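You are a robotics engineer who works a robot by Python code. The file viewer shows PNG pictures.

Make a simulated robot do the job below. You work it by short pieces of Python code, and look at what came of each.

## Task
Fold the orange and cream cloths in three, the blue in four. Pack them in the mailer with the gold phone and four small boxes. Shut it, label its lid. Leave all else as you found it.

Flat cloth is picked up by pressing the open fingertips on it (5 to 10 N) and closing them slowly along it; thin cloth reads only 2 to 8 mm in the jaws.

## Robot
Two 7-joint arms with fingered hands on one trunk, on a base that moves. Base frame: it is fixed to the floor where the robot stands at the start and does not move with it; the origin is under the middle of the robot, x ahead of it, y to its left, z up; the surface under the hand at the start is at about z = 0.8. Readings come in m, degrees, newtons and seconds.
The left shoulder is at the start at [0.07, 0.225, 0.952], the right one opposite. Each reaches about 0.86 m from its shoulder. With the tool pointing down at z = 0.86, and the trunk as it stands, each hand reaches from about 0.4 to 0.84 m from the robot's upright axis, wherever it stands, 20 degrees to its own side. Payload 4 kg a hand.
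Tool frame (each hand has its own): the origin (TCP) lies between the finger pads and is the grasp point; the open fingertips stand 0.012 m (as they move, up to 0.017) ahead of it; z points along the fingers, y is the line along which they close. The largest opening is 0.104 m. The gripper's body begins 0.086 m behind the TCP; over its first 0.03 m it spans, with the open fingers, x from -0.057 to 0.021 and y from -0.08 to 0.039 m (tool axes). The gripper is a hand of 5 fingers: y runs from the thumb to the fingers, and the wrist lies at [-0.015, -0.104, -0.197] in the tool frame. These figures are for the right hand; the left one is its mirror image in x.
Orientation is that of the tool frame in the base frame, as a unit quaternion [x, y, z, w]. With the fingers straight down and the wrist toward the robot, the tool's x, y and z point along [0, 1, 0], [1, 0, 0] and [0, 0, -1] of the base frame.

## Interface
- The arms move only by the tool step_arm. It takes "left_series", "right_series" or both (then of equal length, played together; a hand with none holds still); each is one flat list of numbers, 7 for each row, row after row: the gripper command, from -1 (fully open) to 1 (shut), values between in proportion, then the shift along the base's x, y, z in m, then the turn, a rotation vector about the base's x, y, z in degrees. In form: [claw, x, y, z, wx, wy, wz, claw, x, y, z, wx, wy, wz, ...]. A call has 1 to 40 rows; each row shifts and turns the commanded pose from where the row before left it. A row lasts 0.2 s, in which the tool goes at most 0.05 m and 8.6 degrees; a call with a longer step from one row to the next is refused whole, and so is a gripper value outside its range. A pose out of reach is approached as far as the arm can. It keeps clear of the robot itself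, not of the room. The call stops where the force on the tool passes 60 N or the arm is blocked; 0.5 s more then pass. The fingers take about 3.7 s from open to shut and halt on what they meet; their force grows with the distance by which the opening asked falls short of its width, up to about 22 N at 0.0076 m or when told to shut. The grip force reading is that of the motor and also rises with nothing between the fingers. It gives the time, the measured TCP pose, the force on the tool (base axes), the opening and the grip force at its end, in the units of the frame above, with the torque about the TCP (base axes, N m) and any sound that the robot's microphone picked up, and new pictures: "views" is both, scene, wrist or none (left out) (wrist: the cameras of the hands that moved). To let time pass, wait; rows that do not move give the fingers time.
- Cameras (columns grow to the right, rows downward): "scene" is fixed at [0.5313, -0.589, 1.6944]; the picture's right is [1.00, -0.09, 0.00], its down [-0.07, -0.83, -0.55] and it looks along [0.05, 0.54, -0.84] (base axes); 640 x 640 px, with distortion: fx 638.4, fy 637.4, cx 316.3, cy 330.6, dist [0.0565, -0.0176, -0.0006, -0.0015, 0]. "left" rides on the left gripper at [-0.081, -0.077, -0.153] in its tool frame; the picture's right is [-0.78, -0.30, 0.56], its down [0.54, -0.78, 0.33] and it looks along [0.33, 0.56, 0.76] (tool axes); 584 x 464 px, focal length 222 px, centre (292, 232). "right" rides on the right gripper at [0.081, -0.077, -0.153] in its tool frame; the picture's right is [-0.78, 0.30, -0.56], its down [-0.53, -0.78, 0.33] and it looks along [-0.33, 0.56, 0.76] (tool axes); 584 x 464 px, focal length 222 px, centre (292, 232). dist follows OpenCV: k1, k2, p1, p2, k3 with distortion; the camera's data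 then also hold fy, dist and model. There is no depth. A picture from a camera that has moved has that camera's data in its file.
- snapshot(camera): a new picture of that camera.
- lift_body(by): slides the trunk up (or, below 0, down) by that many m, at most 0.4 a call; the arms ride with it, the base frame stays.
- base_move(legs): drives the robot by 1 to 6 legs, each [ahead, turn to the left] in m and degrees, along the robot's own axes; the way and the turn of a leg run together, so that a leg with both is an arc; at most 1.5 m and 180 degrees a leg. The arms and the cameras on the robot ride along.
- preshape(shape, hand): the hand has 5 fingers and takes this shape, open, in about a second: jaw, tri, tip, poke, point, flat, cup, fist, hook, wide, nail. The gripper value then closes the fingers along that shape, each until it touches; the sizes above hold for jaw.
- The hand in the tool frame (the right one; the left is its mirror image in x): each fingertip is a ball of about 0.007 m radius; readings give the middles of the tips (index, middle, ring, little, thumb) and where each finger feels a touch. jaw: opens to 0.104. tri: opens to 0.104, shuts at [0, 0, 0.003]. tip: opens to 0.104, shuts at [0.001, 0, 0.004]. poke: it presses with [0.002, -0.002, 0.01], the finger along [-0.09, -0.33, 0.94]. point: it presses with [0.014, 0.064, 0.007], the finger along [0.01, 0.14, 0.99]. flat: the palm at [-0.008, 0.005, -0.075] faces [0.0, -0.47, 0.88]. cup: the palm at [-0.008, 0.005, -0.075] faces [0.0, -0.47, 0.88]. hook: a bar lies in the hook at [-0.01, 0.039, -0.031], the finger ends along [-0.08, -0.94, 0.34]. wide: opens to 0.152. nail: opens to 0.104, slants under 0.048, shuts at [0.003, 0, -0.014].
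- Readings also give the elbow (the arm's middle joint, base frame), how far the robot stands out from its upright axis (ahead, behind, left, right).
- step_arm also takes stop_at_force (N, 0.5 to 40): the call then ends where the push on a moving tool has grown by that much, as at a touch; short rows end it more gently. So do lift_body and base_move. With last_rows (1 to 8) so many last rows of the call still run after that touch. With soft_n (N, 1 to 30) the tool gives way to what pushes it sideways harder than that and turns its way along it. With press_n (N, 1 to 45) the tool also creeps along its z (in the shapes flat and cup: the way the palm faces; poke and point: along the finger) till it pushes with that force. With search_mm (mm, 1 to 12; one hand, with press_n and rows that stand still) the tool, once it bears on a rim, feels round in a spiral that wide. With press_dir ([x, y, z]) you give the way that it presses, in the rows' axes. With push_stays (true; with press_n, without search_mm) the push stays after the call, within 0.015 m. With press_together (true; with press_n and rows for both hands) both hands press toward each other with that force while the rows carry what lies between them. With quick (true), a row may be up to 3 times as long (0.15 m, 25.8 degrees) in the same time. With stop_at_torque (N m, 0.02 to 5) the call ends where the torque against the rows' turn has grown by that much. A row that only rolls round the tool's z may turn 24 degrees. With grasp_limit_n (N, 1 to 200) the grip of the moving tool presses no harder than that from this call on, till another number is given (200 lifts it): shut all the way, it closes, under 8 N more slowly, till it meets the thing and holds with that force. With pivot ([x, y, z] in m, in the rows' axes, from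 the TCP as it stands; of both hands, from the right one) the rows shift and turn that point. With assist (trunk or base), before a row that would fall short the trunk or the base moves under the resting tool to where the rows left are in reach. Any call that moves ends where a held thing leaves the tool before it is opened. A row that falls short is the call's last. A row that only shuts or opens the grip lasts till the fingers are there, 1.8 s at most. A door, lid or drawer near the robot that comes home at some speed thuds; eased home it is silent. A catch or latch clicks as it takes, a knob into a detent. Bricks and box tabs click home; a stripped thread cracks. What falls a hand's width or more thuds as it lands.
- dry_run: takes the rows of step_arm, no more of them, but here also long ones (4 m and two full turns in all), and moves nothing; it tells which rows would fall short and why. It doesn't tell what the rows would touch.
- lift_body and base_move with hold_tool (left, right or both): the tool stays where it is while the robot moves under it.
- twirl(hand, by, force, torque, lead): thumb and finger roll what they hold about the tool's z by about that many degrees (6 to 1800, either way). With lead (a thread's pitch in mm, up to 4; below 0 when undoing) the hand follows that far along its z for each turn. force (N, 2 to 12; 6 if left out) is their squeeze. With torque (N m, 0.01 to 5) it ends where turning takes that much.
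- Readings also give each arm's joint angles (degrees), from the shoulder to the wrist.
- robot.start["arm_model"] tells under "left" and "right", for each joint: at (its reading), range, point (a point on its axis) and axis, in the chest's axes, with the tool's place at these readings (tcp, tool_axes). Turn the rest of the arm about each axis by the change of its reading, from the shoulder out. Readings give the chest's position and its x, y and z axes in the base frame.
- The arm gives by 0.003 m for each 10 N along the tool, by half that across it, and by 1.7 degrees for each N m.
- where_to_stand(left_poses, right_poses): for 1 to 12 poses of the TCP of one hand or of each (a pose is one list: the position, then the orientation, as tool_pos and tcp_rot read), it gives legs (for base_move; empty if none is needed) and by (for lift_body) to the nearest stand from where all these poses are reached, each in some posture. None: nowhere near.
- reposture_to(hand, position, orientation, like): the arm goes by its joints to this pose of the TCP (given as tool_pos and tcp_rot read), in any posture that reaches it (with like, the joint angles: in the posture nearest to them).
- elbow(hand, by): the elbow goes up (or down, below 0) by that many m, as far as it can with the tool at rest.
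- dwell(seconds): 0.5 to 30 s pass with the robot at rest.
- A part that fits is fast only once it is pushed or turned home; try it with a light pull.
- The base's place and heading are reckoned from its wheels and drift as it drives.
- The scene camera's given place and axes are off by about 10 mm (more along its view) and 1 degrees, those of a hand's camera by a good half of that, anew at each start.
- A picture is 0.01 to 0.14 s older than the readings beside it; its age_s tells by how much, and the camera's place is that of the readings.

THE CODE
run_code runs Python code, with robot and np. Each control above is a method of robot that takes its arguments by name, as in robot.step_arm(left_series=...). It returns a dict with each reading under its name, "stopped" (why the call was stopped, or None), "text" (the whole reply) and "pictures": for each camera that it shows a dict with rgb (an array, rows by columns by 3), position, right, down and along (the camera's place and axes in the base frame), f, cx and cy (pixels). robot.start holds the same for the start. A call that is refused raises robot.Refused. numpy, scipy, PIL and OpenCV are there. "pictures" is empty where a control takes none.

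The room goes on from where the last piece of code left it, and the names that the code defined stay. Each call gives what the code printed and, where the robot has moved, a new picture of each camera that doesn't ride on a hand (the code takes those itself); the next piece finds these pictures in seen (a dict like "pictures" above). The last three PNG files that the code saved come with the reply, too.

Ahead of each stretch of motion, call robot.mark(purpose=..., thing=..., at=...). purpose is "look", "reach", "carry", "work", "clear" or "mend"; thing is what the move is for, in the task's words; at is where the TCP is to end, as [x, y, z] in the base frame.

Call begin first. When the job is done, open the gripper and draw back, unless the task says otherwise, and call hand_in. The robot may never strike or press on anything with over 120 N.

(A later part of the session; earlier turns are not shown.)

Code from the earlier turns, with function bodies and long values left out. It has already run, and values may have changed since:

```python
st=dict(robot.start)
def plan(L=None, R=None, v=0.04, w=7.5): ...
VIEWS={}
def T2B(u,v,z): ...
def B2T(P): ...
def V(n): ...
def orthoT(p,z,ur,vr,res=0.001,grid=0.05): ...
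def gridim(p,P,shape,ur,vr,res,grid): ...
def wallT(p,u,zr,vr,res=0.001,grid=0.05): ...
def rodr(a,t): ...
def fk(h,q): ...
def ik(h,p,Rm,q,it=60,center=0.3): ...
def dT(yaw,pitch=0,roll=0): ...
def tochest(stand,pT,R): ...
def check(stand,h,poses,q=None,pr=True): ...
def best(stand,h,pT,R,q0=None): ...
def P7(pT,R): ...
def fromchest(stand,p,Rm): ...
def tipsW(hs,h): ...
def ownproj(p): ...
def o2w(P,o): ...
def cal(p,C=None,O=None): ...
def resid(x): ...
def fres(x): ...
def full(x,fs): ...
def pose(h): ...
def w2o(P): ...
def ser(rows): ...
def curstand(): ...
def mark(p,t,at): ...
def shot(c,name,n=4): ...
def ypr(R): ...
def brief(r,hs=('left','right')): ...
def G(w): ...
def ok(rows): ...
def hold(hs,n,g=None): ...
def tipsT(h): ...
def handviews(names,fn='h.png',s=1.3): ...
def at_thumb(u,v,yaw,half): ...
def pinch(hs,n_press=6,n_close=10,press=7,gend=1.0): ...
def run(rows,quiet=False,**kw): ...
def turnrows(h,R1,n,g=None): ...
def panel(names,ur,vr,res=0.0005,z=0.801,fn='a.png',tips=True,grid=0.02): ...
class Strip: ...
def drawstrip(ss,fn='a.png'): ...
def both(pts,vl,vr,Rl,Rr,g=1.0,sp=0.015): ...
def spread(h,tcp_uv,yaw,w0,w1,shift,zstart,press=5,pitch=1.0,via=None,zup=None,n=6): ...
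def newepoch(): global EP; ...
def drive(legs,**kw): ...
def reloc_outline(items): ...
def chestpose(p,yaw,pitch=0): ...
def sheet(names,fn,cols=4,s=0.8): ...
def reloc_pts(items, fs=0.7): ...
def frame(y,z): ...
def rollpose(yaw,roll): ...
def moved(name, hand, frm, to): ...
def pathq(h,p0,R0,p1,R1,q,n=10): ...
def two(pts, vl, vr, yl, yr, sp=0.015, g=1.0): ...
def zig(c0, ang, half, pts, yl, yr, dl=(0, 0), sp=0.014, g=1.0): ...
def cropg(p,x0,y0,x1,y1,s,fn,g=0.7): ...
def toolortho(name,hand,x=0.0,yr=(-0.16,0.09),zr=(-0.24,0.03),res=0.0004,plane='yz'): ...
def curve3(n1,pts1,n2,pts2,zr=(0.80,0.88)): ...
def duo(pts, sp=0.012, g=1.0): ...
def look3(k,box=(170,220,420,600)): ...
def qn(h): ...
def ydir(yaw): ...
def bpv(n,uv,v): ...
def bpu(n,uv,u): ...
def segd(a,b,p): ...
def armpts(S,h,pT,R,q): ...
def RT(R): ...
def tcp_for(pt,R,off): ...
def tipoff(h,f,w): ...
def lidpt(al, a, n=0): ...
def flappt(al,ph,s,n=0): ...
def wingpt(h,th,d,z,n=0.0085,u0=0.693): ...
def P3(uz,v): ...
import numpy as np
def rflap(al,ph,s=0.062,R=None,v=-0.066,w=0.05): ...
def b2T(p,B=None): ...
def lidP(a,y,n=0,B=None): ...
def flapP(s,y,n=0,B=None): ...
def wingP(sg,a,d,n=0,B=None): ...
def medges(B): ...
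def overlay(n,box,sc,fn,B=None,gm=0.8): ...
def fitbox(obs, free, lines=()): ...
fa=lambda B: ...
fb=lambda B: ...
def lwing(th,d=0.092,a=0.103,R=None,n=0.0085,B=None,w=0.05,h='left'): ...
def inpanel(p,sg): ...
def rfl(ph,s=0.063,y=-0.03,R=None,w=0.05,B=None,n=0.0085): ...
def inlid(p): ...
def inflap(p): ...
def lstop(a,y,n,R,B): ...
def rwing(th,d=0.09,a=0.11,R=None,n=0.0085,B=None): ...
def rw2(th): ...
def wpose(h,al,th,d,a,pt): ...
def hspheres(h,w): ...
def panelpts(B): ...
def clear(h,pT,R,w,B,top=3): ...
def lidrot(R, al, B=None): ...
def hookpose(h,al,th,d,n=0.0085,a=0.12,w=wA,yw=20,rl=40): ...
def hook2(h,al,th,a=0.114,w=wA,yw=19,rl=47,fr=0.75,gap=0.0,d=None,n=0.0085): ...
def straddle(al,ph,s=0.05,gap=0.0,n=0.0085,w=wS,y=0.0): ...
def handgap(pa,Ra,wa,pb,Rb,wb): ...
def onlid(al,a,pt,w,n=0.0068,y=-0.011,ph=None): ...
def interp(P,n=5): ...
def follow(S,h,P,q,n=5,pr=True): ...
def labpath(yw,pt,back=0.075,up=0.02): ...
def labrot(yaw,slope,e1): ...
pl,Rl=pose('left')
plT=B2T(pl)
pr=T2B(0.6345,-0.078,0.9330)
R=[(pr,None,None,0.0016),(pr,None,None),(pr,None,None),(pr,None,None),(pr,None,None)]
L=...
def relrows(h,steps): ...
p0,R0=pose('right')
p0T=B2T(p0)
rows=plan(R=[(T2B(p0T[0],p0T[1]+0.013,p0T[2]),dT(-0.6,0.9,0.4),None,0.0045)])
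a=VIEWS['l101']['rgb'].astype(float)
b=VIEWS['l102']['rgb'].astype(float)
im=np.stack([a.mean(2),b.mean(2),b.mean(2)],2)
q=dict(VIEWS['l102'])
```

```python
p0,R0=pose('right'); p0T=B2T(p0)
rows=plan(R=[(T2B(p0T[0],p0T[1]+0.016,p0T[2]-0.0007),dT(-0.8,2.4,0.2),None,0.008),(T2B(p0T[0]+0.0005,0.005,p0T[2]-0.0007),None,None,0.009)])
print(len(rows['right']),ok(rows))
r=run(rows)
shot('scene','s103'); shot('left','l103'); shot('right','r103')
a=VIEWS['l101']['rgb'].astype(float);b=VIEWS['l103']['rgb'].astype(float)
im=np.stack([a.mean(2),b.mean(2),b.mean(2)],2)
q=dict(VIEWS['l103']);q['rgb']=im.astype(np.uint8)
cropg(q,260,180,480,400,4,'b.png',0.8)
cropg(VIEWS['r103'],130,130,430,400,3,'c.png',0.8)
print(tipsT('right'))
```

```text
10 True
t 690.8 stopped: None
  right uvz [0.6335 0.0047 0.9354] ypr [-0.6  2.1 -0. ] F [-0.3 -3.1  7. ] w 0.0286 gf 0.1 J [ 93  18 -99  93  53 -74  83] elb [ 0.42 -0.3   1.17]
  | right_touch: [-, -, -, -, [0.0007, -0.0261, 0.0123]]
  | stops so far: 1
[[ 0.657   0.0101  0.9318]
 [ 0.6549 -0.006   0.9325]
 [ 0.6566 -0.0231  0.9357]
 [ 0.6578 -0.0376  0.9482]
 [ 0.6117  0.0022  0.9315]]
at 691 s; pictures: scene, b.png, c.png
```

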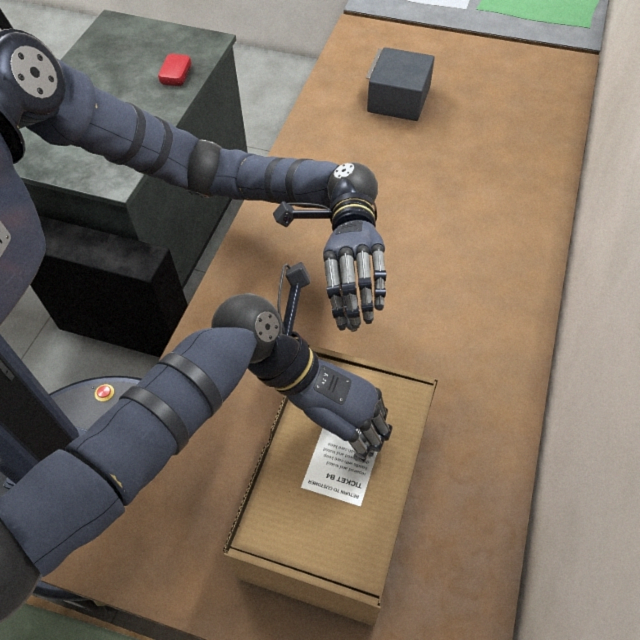

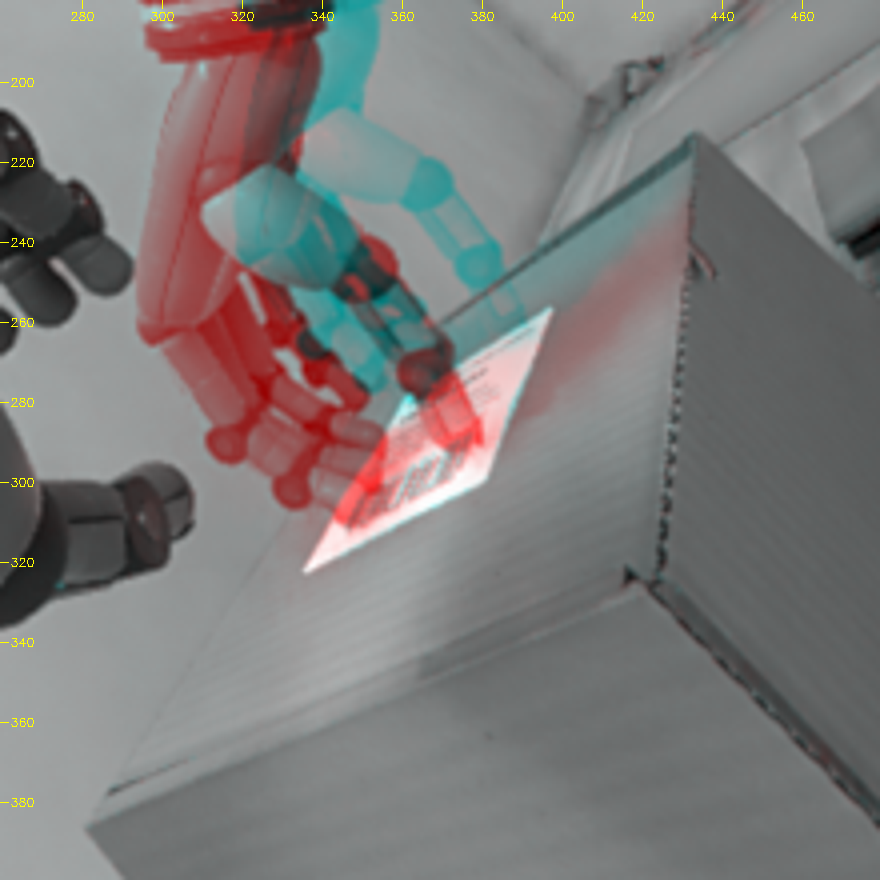

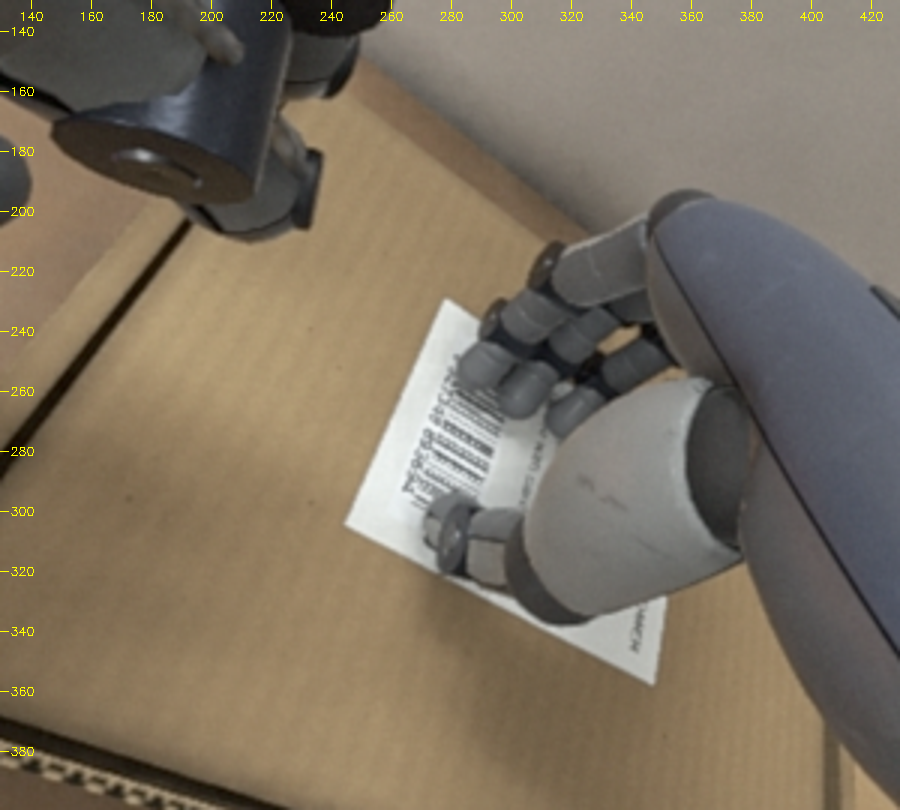

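```python
p0,R0=pose('right'); p0T=B2T(p0)
z=p0T[2]+0.0004
Rw=[(T2B(0.622,0.011,z),dT(-0.7,0.3,0),None,0.007),
    (T2B(0.612,0.002,z),dT(-0.7,-0.8,0),None,0.007),
    (T2B(0.612,-0.090,z),None,None,0.012)]
Lw=[(T2B(0.59,0.15,1.02),dT(-65,58,10),G(0.05),0.025),
    (T2B(0.575,0.185,1.03),dT(-58,56,9),G(0.06),0.025),
    (T2B(0.50,0.26,1.05),dT(-32,50,5),-1,0.025)]
rows=plan(L=Lw,R=Rw)
print(len(rows['right']),ok(rows))
mark('work','label: smooth it on down its middle',T2B(0.612,-0.090,0.935))
r=run(rows)
shot('scene','s104'); shot('right','r104')
cropg(VIEWS['r104'],100,130,400,400,3,'c.png',0.8)
print(tipsT('right'))
```

```text
12 True
t 693.7 stopped: None
  left uvz [0.4994 0.2603 1.0497] ypr [-32.   50.1   5. ] F [-3.4 -4.3 -2.7] w 0.0973 gf 0.0 J [-23  58  24 137  69 -22  -7] elb [0.06 0.52 1.  ]
  right uvz [ 0.6122 -0.087   0.9354] ypr [-0.5 -0.2  0.1] F [-1.2  2.5  5.5] w 0.0305 gf 0.1 J [ 92  34 -99 104  54 -72  79] elb [ 0.38 -0.38  1.18]
  | right_touch: [[0.0088, 0.0244, 0.0121], -, -, -, -]
  | stops so far: 1
[[ 0.6345 -0.0811  0.9306]
 [ 0.6344 -0.0994  0.9316]
 [ 0.6353 -0.1147  0.9348]
 [ 0.637  -0.1293  0.9471]
 [ 0.5891 -0.087   0.9323]]
at 699 s; pictures: scene, c.png
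```

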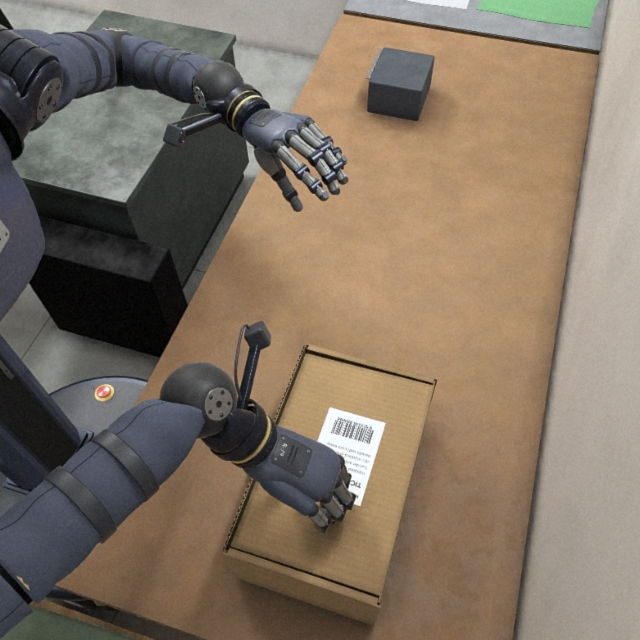

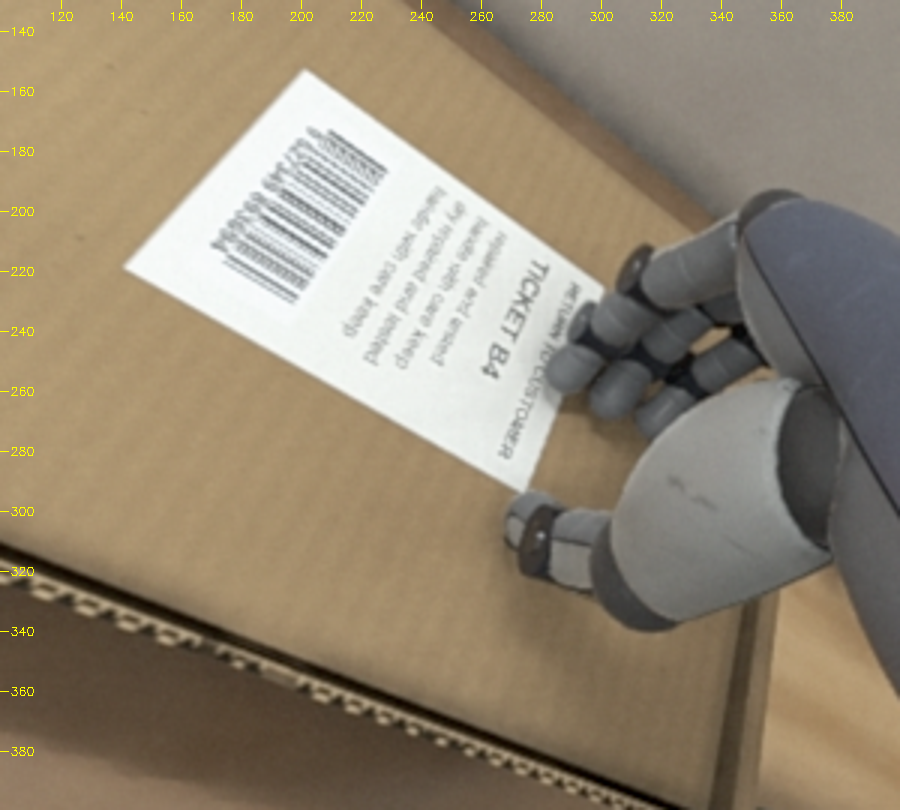

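```python
Rw=[(T2B(0.610,-0.090,0.965),dT(0,2,0),G(0.04),0.016),
    (T2B(0.56,-0.15,1.02),dT(8,16,0),G(0.065),0.035),
    (T2B(0.45,-0.27,1.05),dT(22,42,0),-1,0.032)]
rows=plan(R=Rw)
print(len(rows['right']),ok(rows))
if ok(rows):
    mark('clear','labelled mailer',T2B(0.45,-0.27,1.05))
    r=run(rows)
shot('scene','s105'); shot('right','r105'); shot('left','l105')
cropg(VIEWS['s105'],180,300,480,640,3,'a.png',0.8)
cropg(VIEWS['l105'],0,0,584,464,2,'b.png',0.8)
cropg(VIEWS['r105'],0,0,584,464,2,'c.png',0.8)
```

```text
right hand would fall short: row 9, 10, 11 (row 9: joint 4 at its end (1 is at the shoulder); short by 0.024 m and 4.0 degrees; the last pose is in reach with the trunk moved by 0.05 m; with assist the robot looks for a place from which the rows are in reach)
right fingertips at the last pose, as now bent (base frame): [[0.341, -0.421, 1.059], [0.341, -0.439, 1.059], [0.339, -0.454, 1.062], [0.333, -0.469, 1.073], [0.306, -0.427, 1.03]]
11 False
right hand would fall short: row 9, 10, 11 (row 9: joint 4 at its end (1 is at the shoulder); short by 0.024 m and 4.0 degrees; the last pose is in reach with the trunk moved by 0.05 m; with assist the robot looks for a place from which the rows are in reach)
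right fingertips at the last pose, as now bent (base frame): [[0.341, -0.421, 1.059], [0.341, -0.439, 1.059], [0.339, -0.454, 1.062], [0.333, -0.469, 1.073], [0.306, -0.427, 1.03]]
at 709 s; pictures: scene, a.png, b.png, c.png
```

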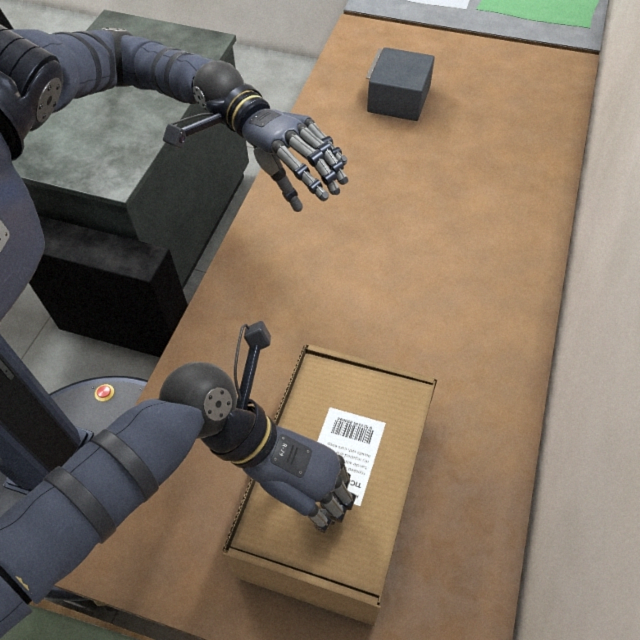

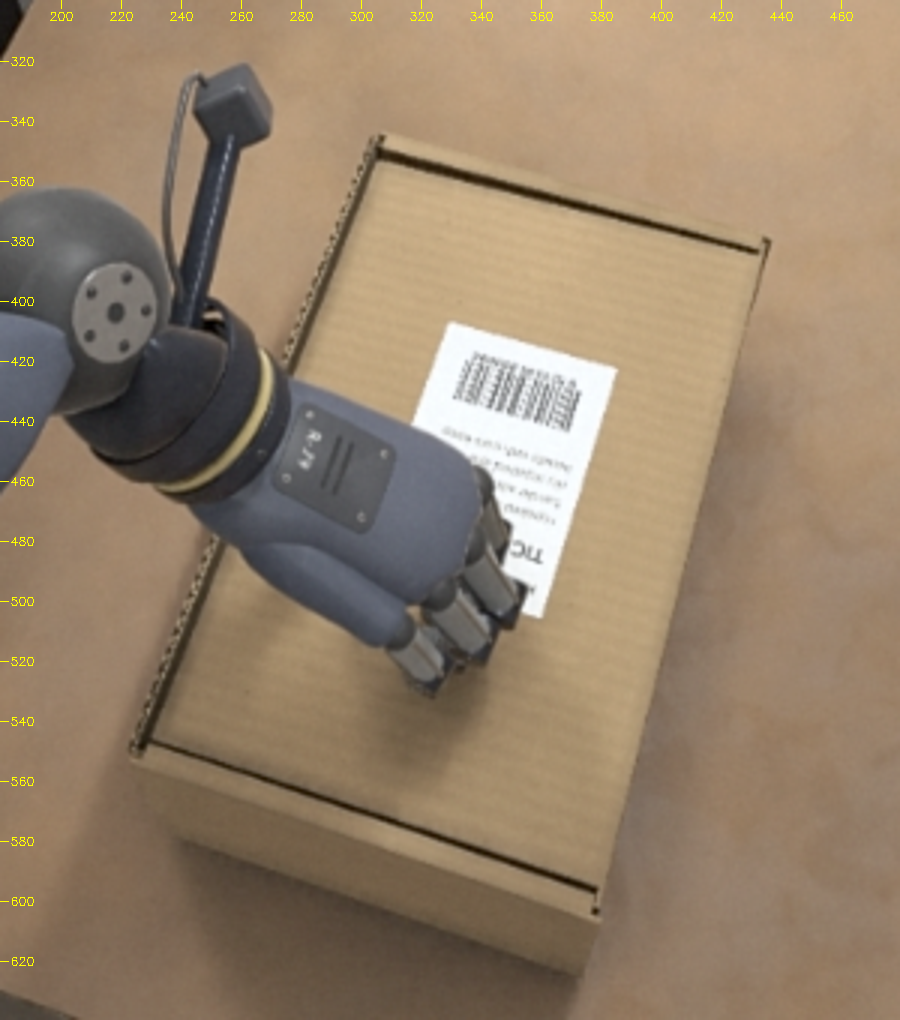

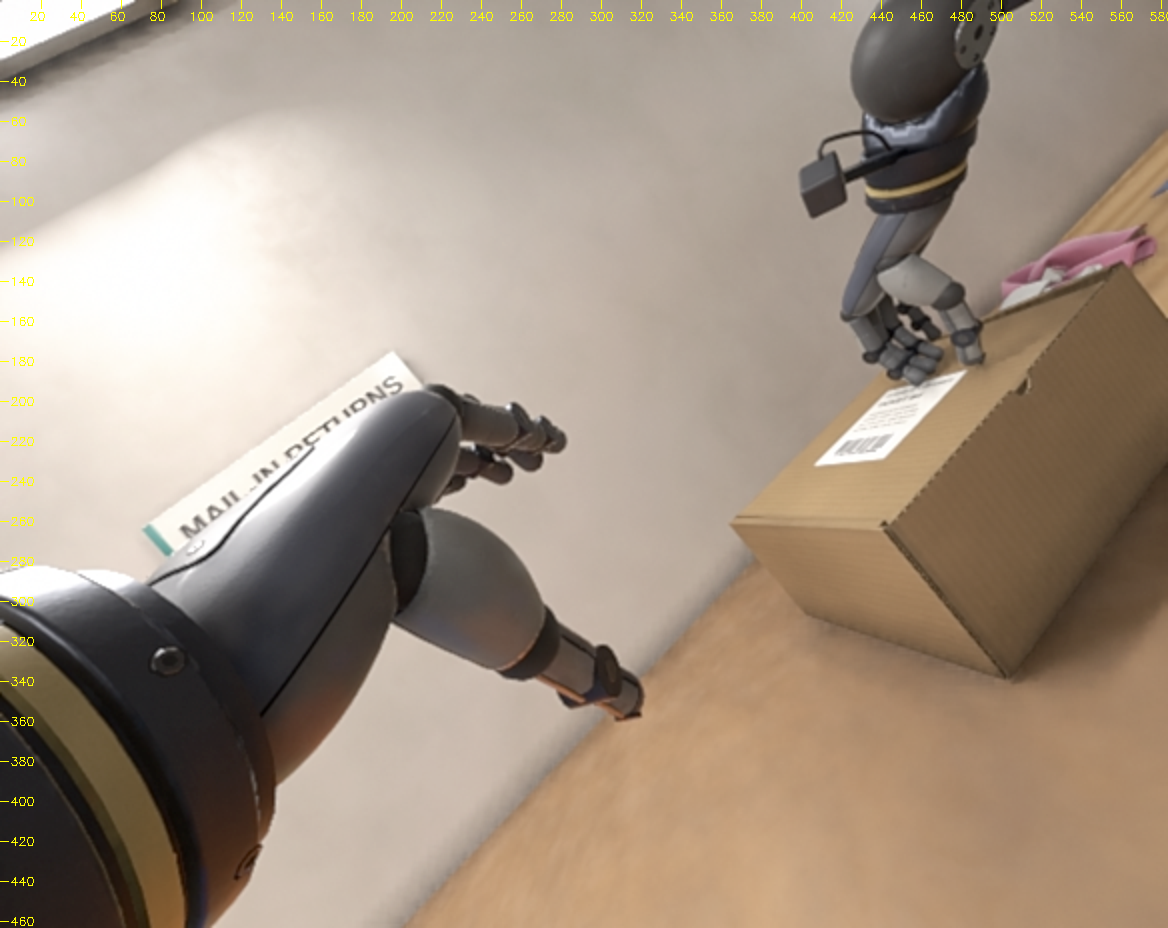

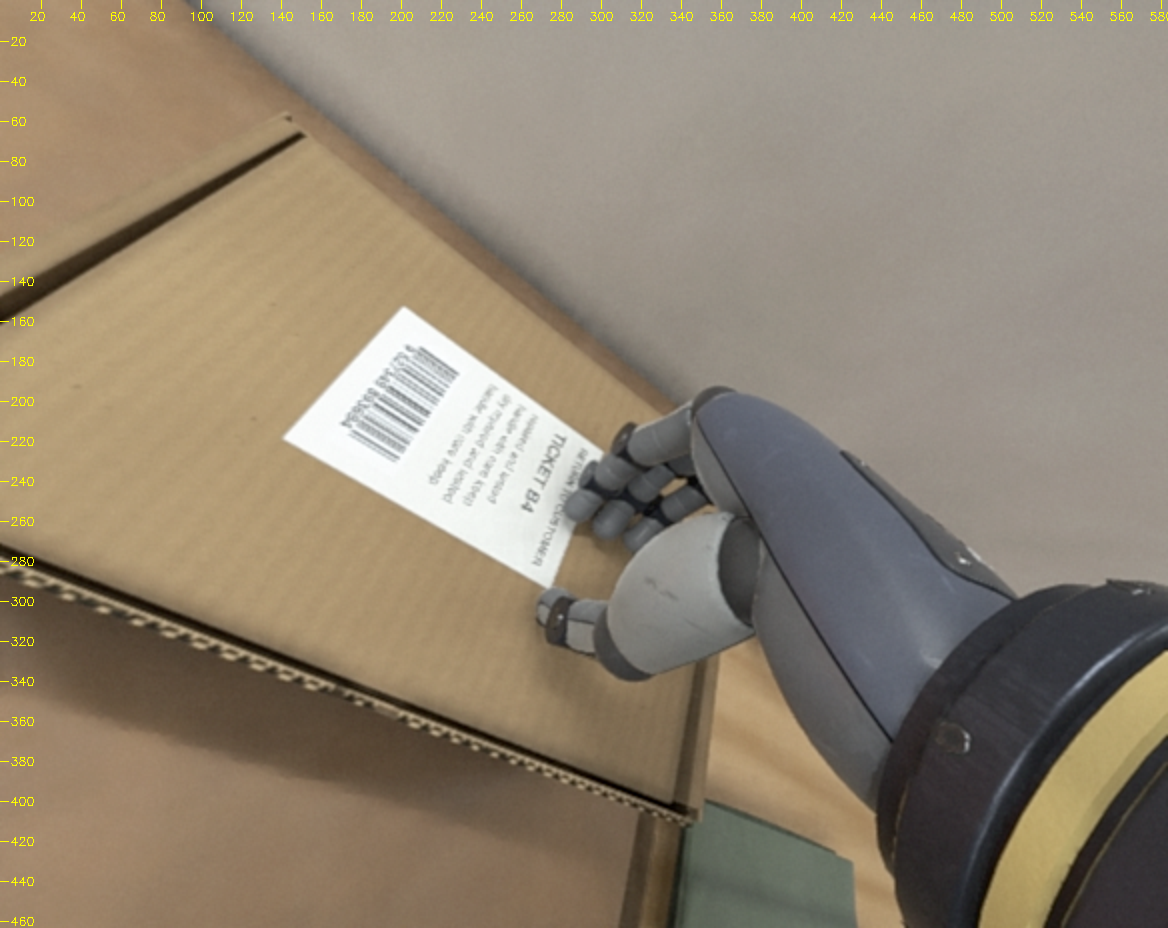

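```python
Rw=[(T2B(0.610,-0.090,0.965),dT(0,2,0),G(0.04),0.016),
    (T2B(0.575,-0.16,1.015),dT(4,13,0),G(0.065),0.033),
    (T2B(0.50,-0.31,1.04),dT(10,32,0),-1,0.03)]
rows=plan(R=Rw)
good=ok(rows);print(len(rows['right']),good)
if good:
    mark('clear','labelled mailer',T2B(0.50,-0.31,1.04))
    r=run(rows)
    shot('scene','s106'); shot('right','r106'); shot('left','l106')
    cropg(VIEWS['s106'],180,300,480,640,3,'a.png',0.8)
    cropg(VIEWS['l106'],330,100,584,360,4,'b.png',0.8)
    cropg(VIEWS['r106'],0,0,584,464,2,'c.png',0.8)
```

```text
11 True
t 714.4 stopped: None
  right uvz [ 0.5003 -0.3111  1.0374] ypr [ 9.8 31.4 -0.1] F [-2.2  0.6  1.2] w 0.103 gf 0.2 J [ 96 100 -98 140  35 -36  58] elb [ 0.06 -0.54  1.16]
  | stops so far: 1
at 722 s; pictures: scene, a.png, b.png, c.png
```

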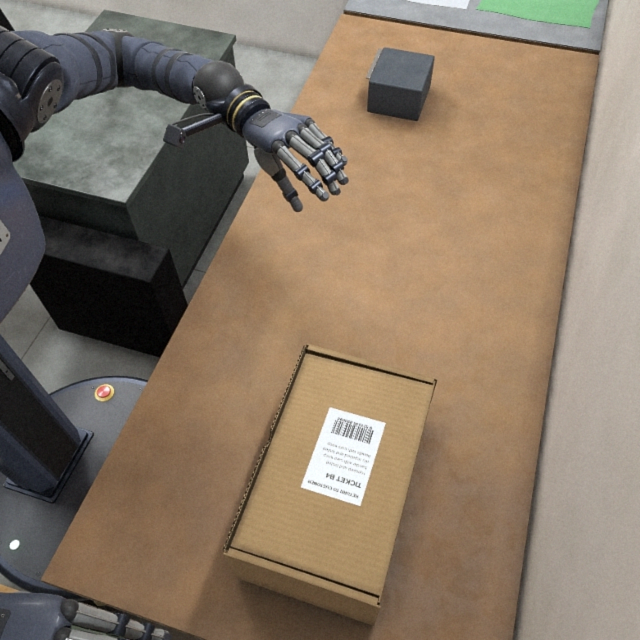

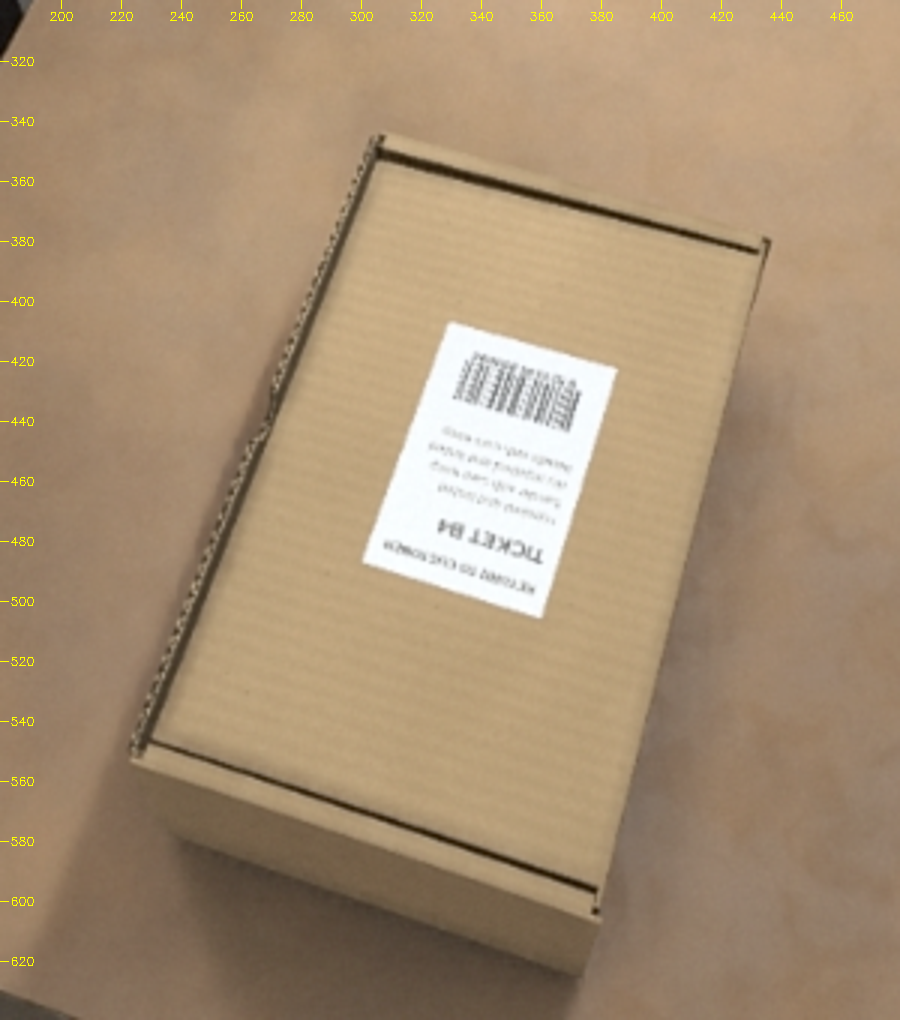

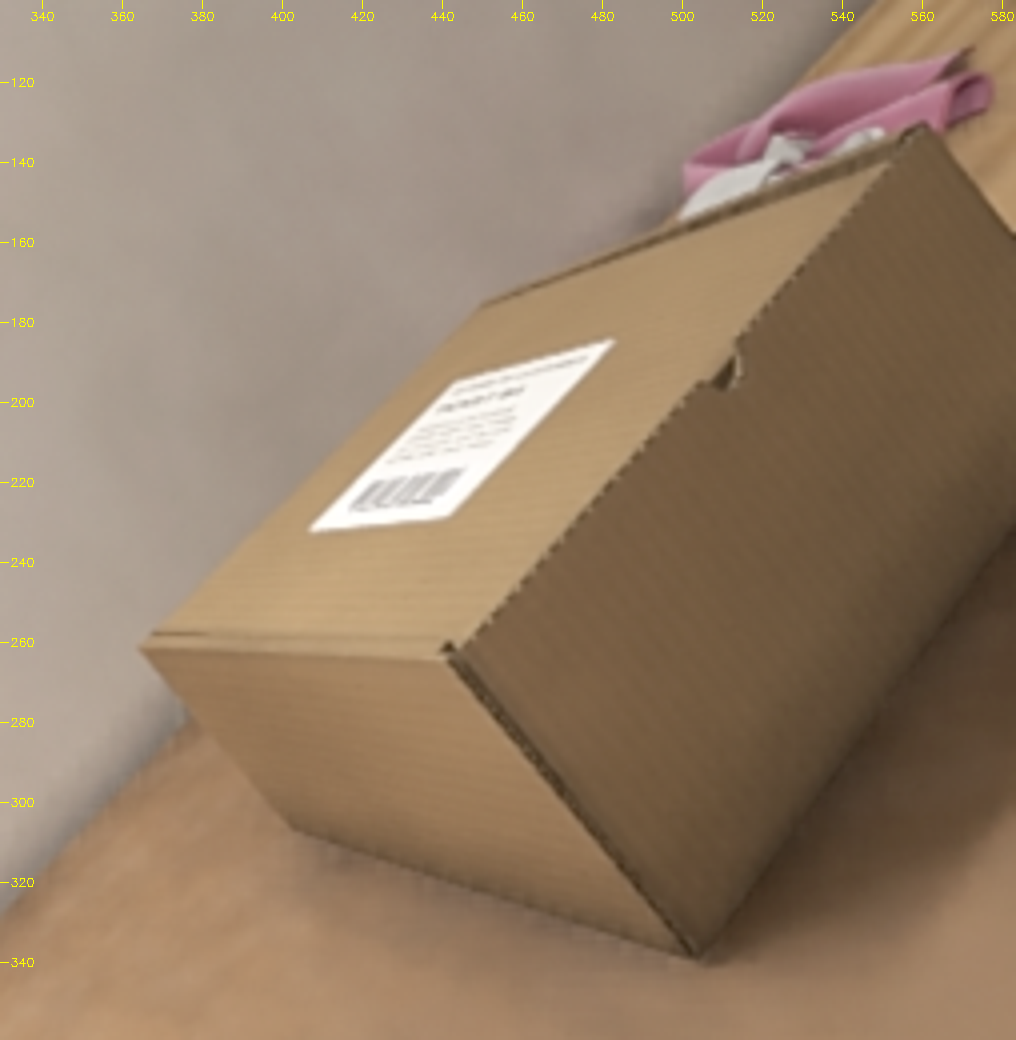

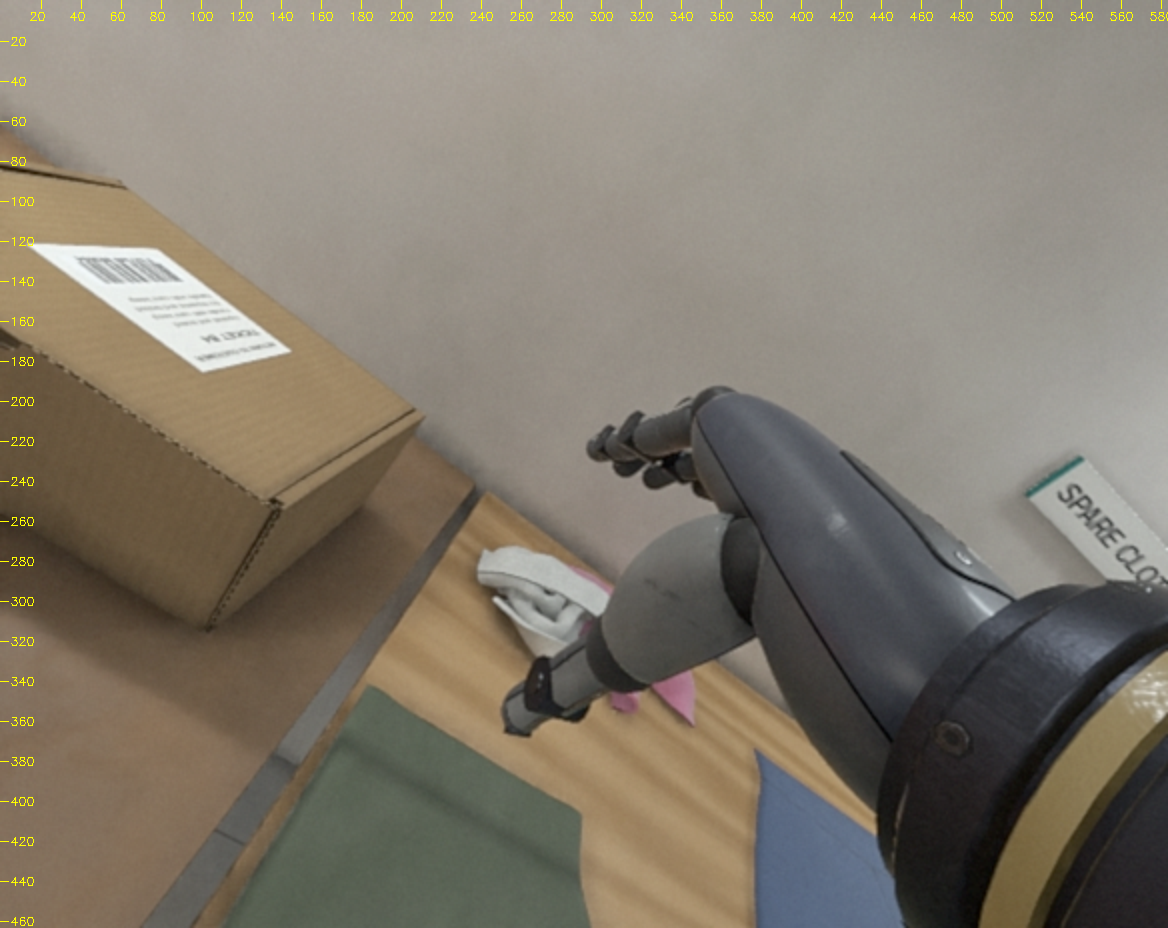

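```python
from PIL import Image
s0=robot.start['pictures']['scene']['rgb']
s1=np.clip(VIEWS['s106']['rgb'],0,255).astype(np.uint8)
Image.fromarray(np.hstack([s0,s1])).resize((1920,960),Image.BICUBIC).save('a.png')
Image.fromarray(((s0.astype(float)+s1)/2).astype(np.uint8)).resize((1280,1280),Image.BICUBIC).save('b.png')
print(st['left_gripper_width'],st['right_gripper_width'],st['left_touch'] if 'left_touch' in st else None,st['right_touch'] if 'right_touch' in st else None)
```

```text
0.0973 0.103 [[-0.0045, -0.0017, 0.004], [0.0106, -0.0017, 0.0027], None, None, [0.0001, -0.0029, 0.0028]] [[0.0088, 0.0244, 0.0121], None, None, None, None]
at 722 s; pictures: a.png, b.png
```

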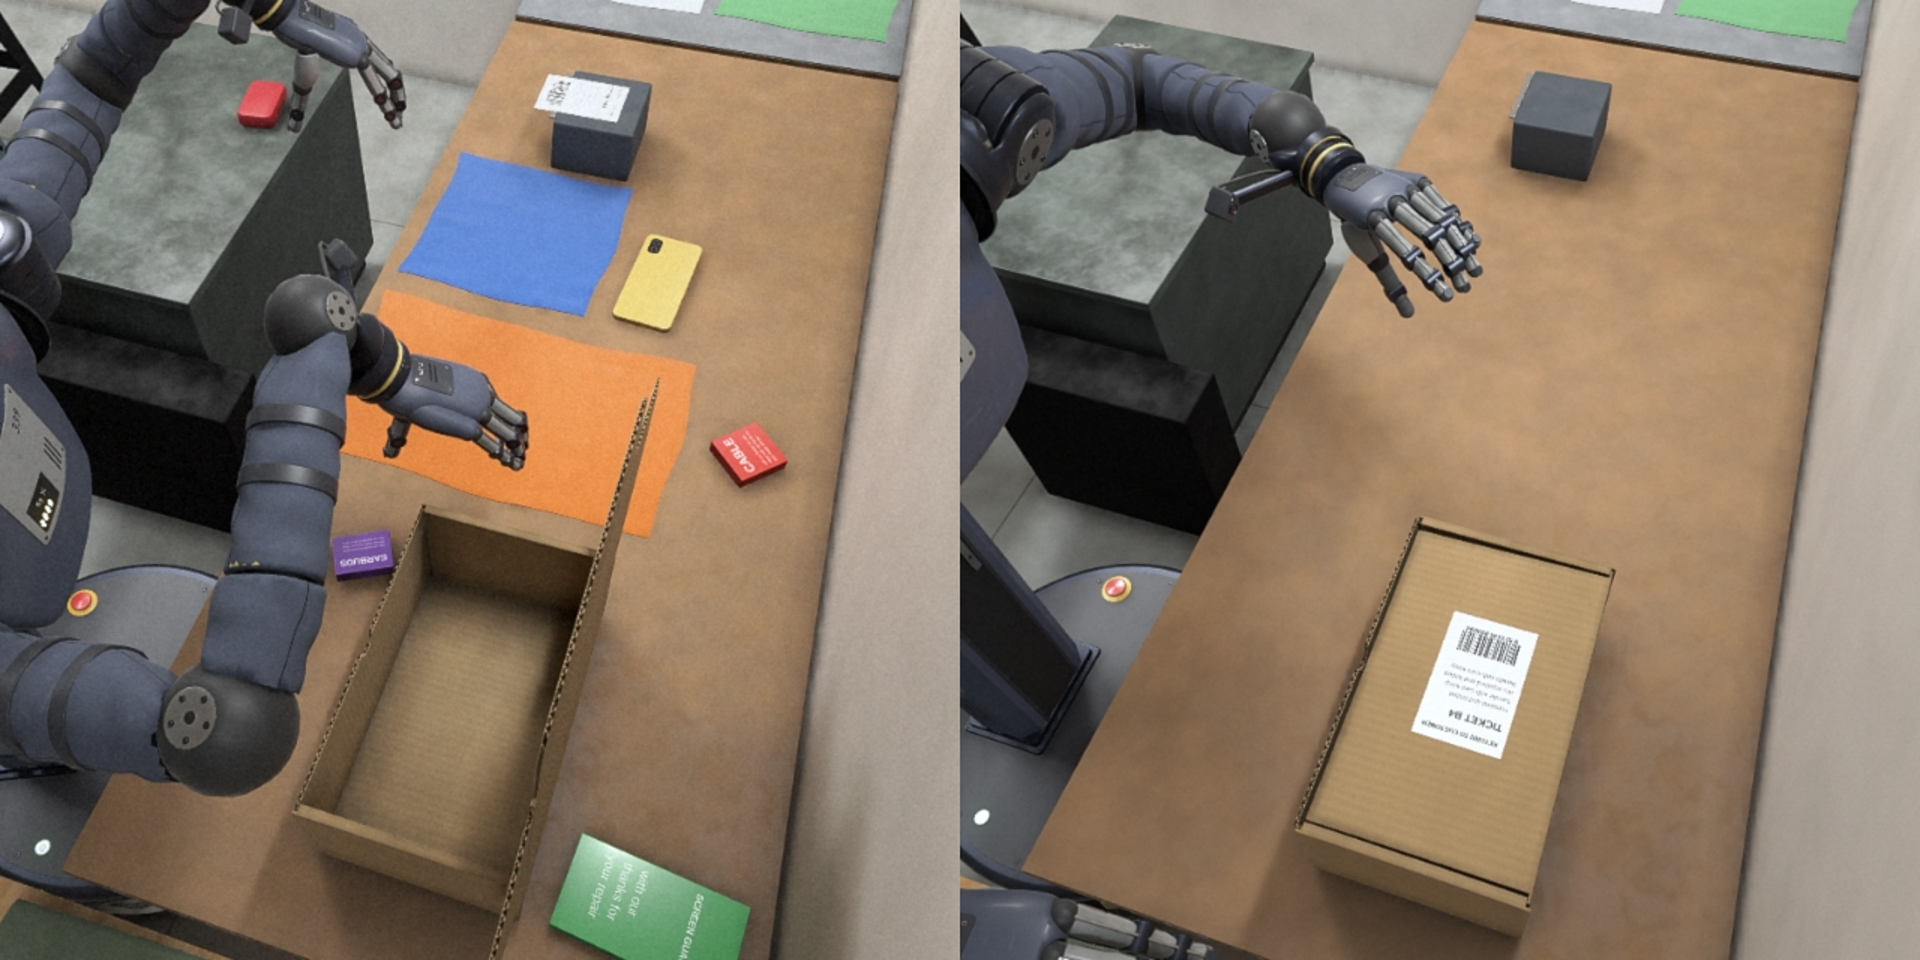

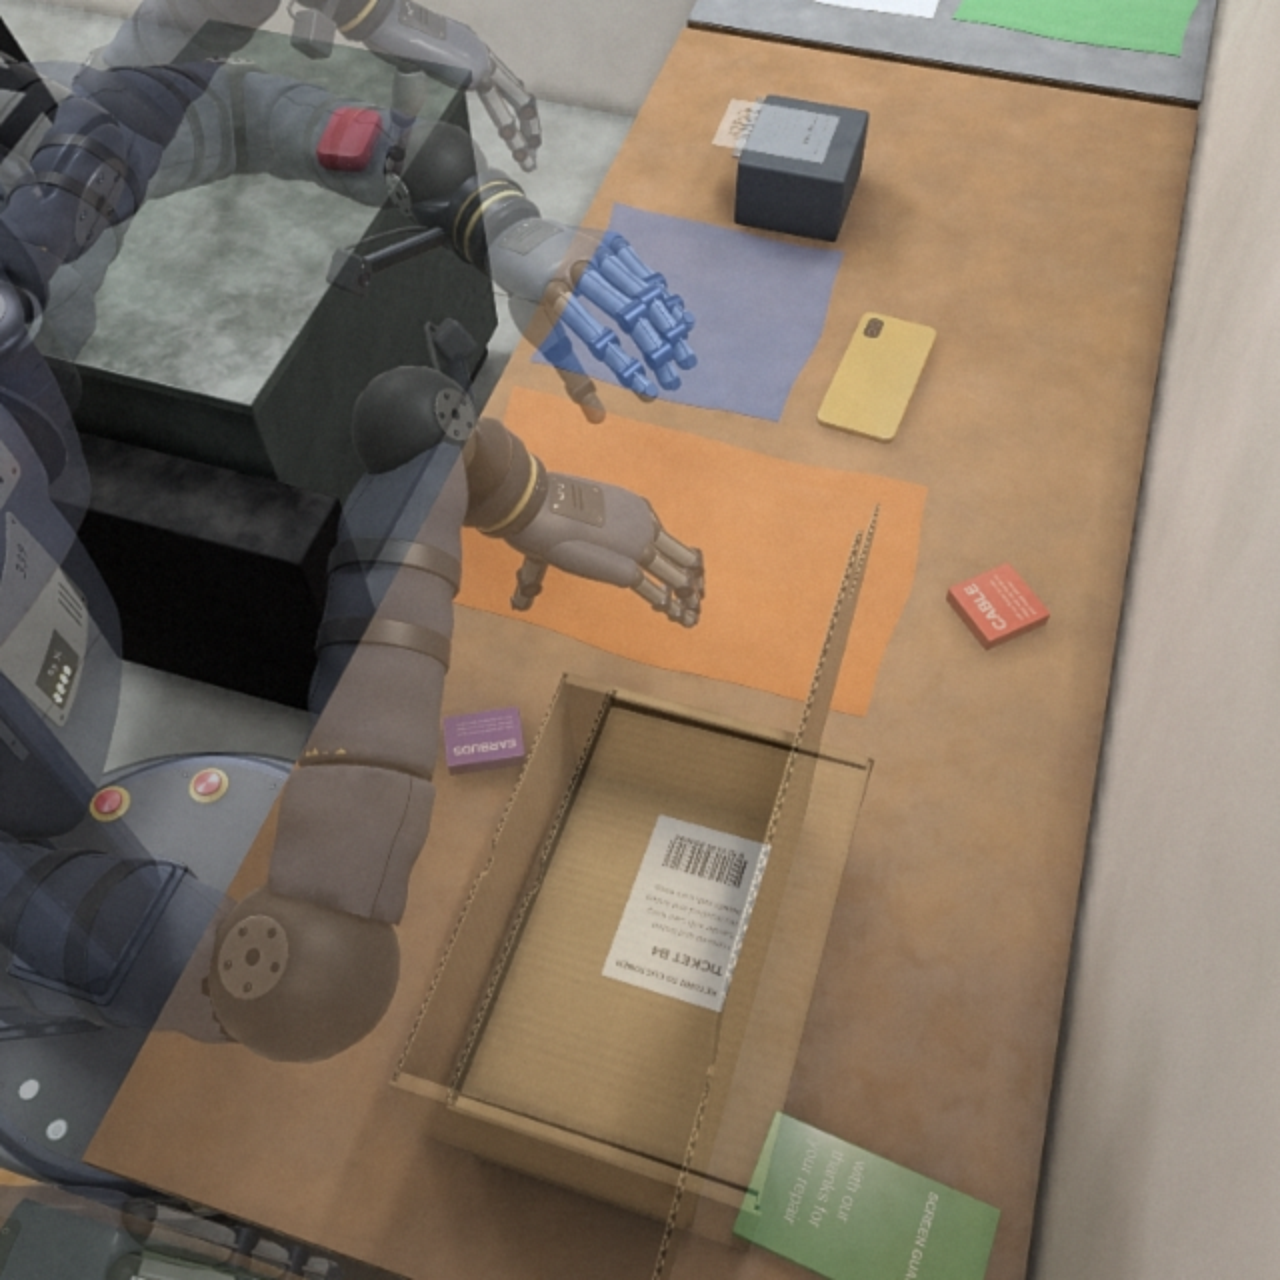

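Request:
hand_in()

```text
Handed in.
```

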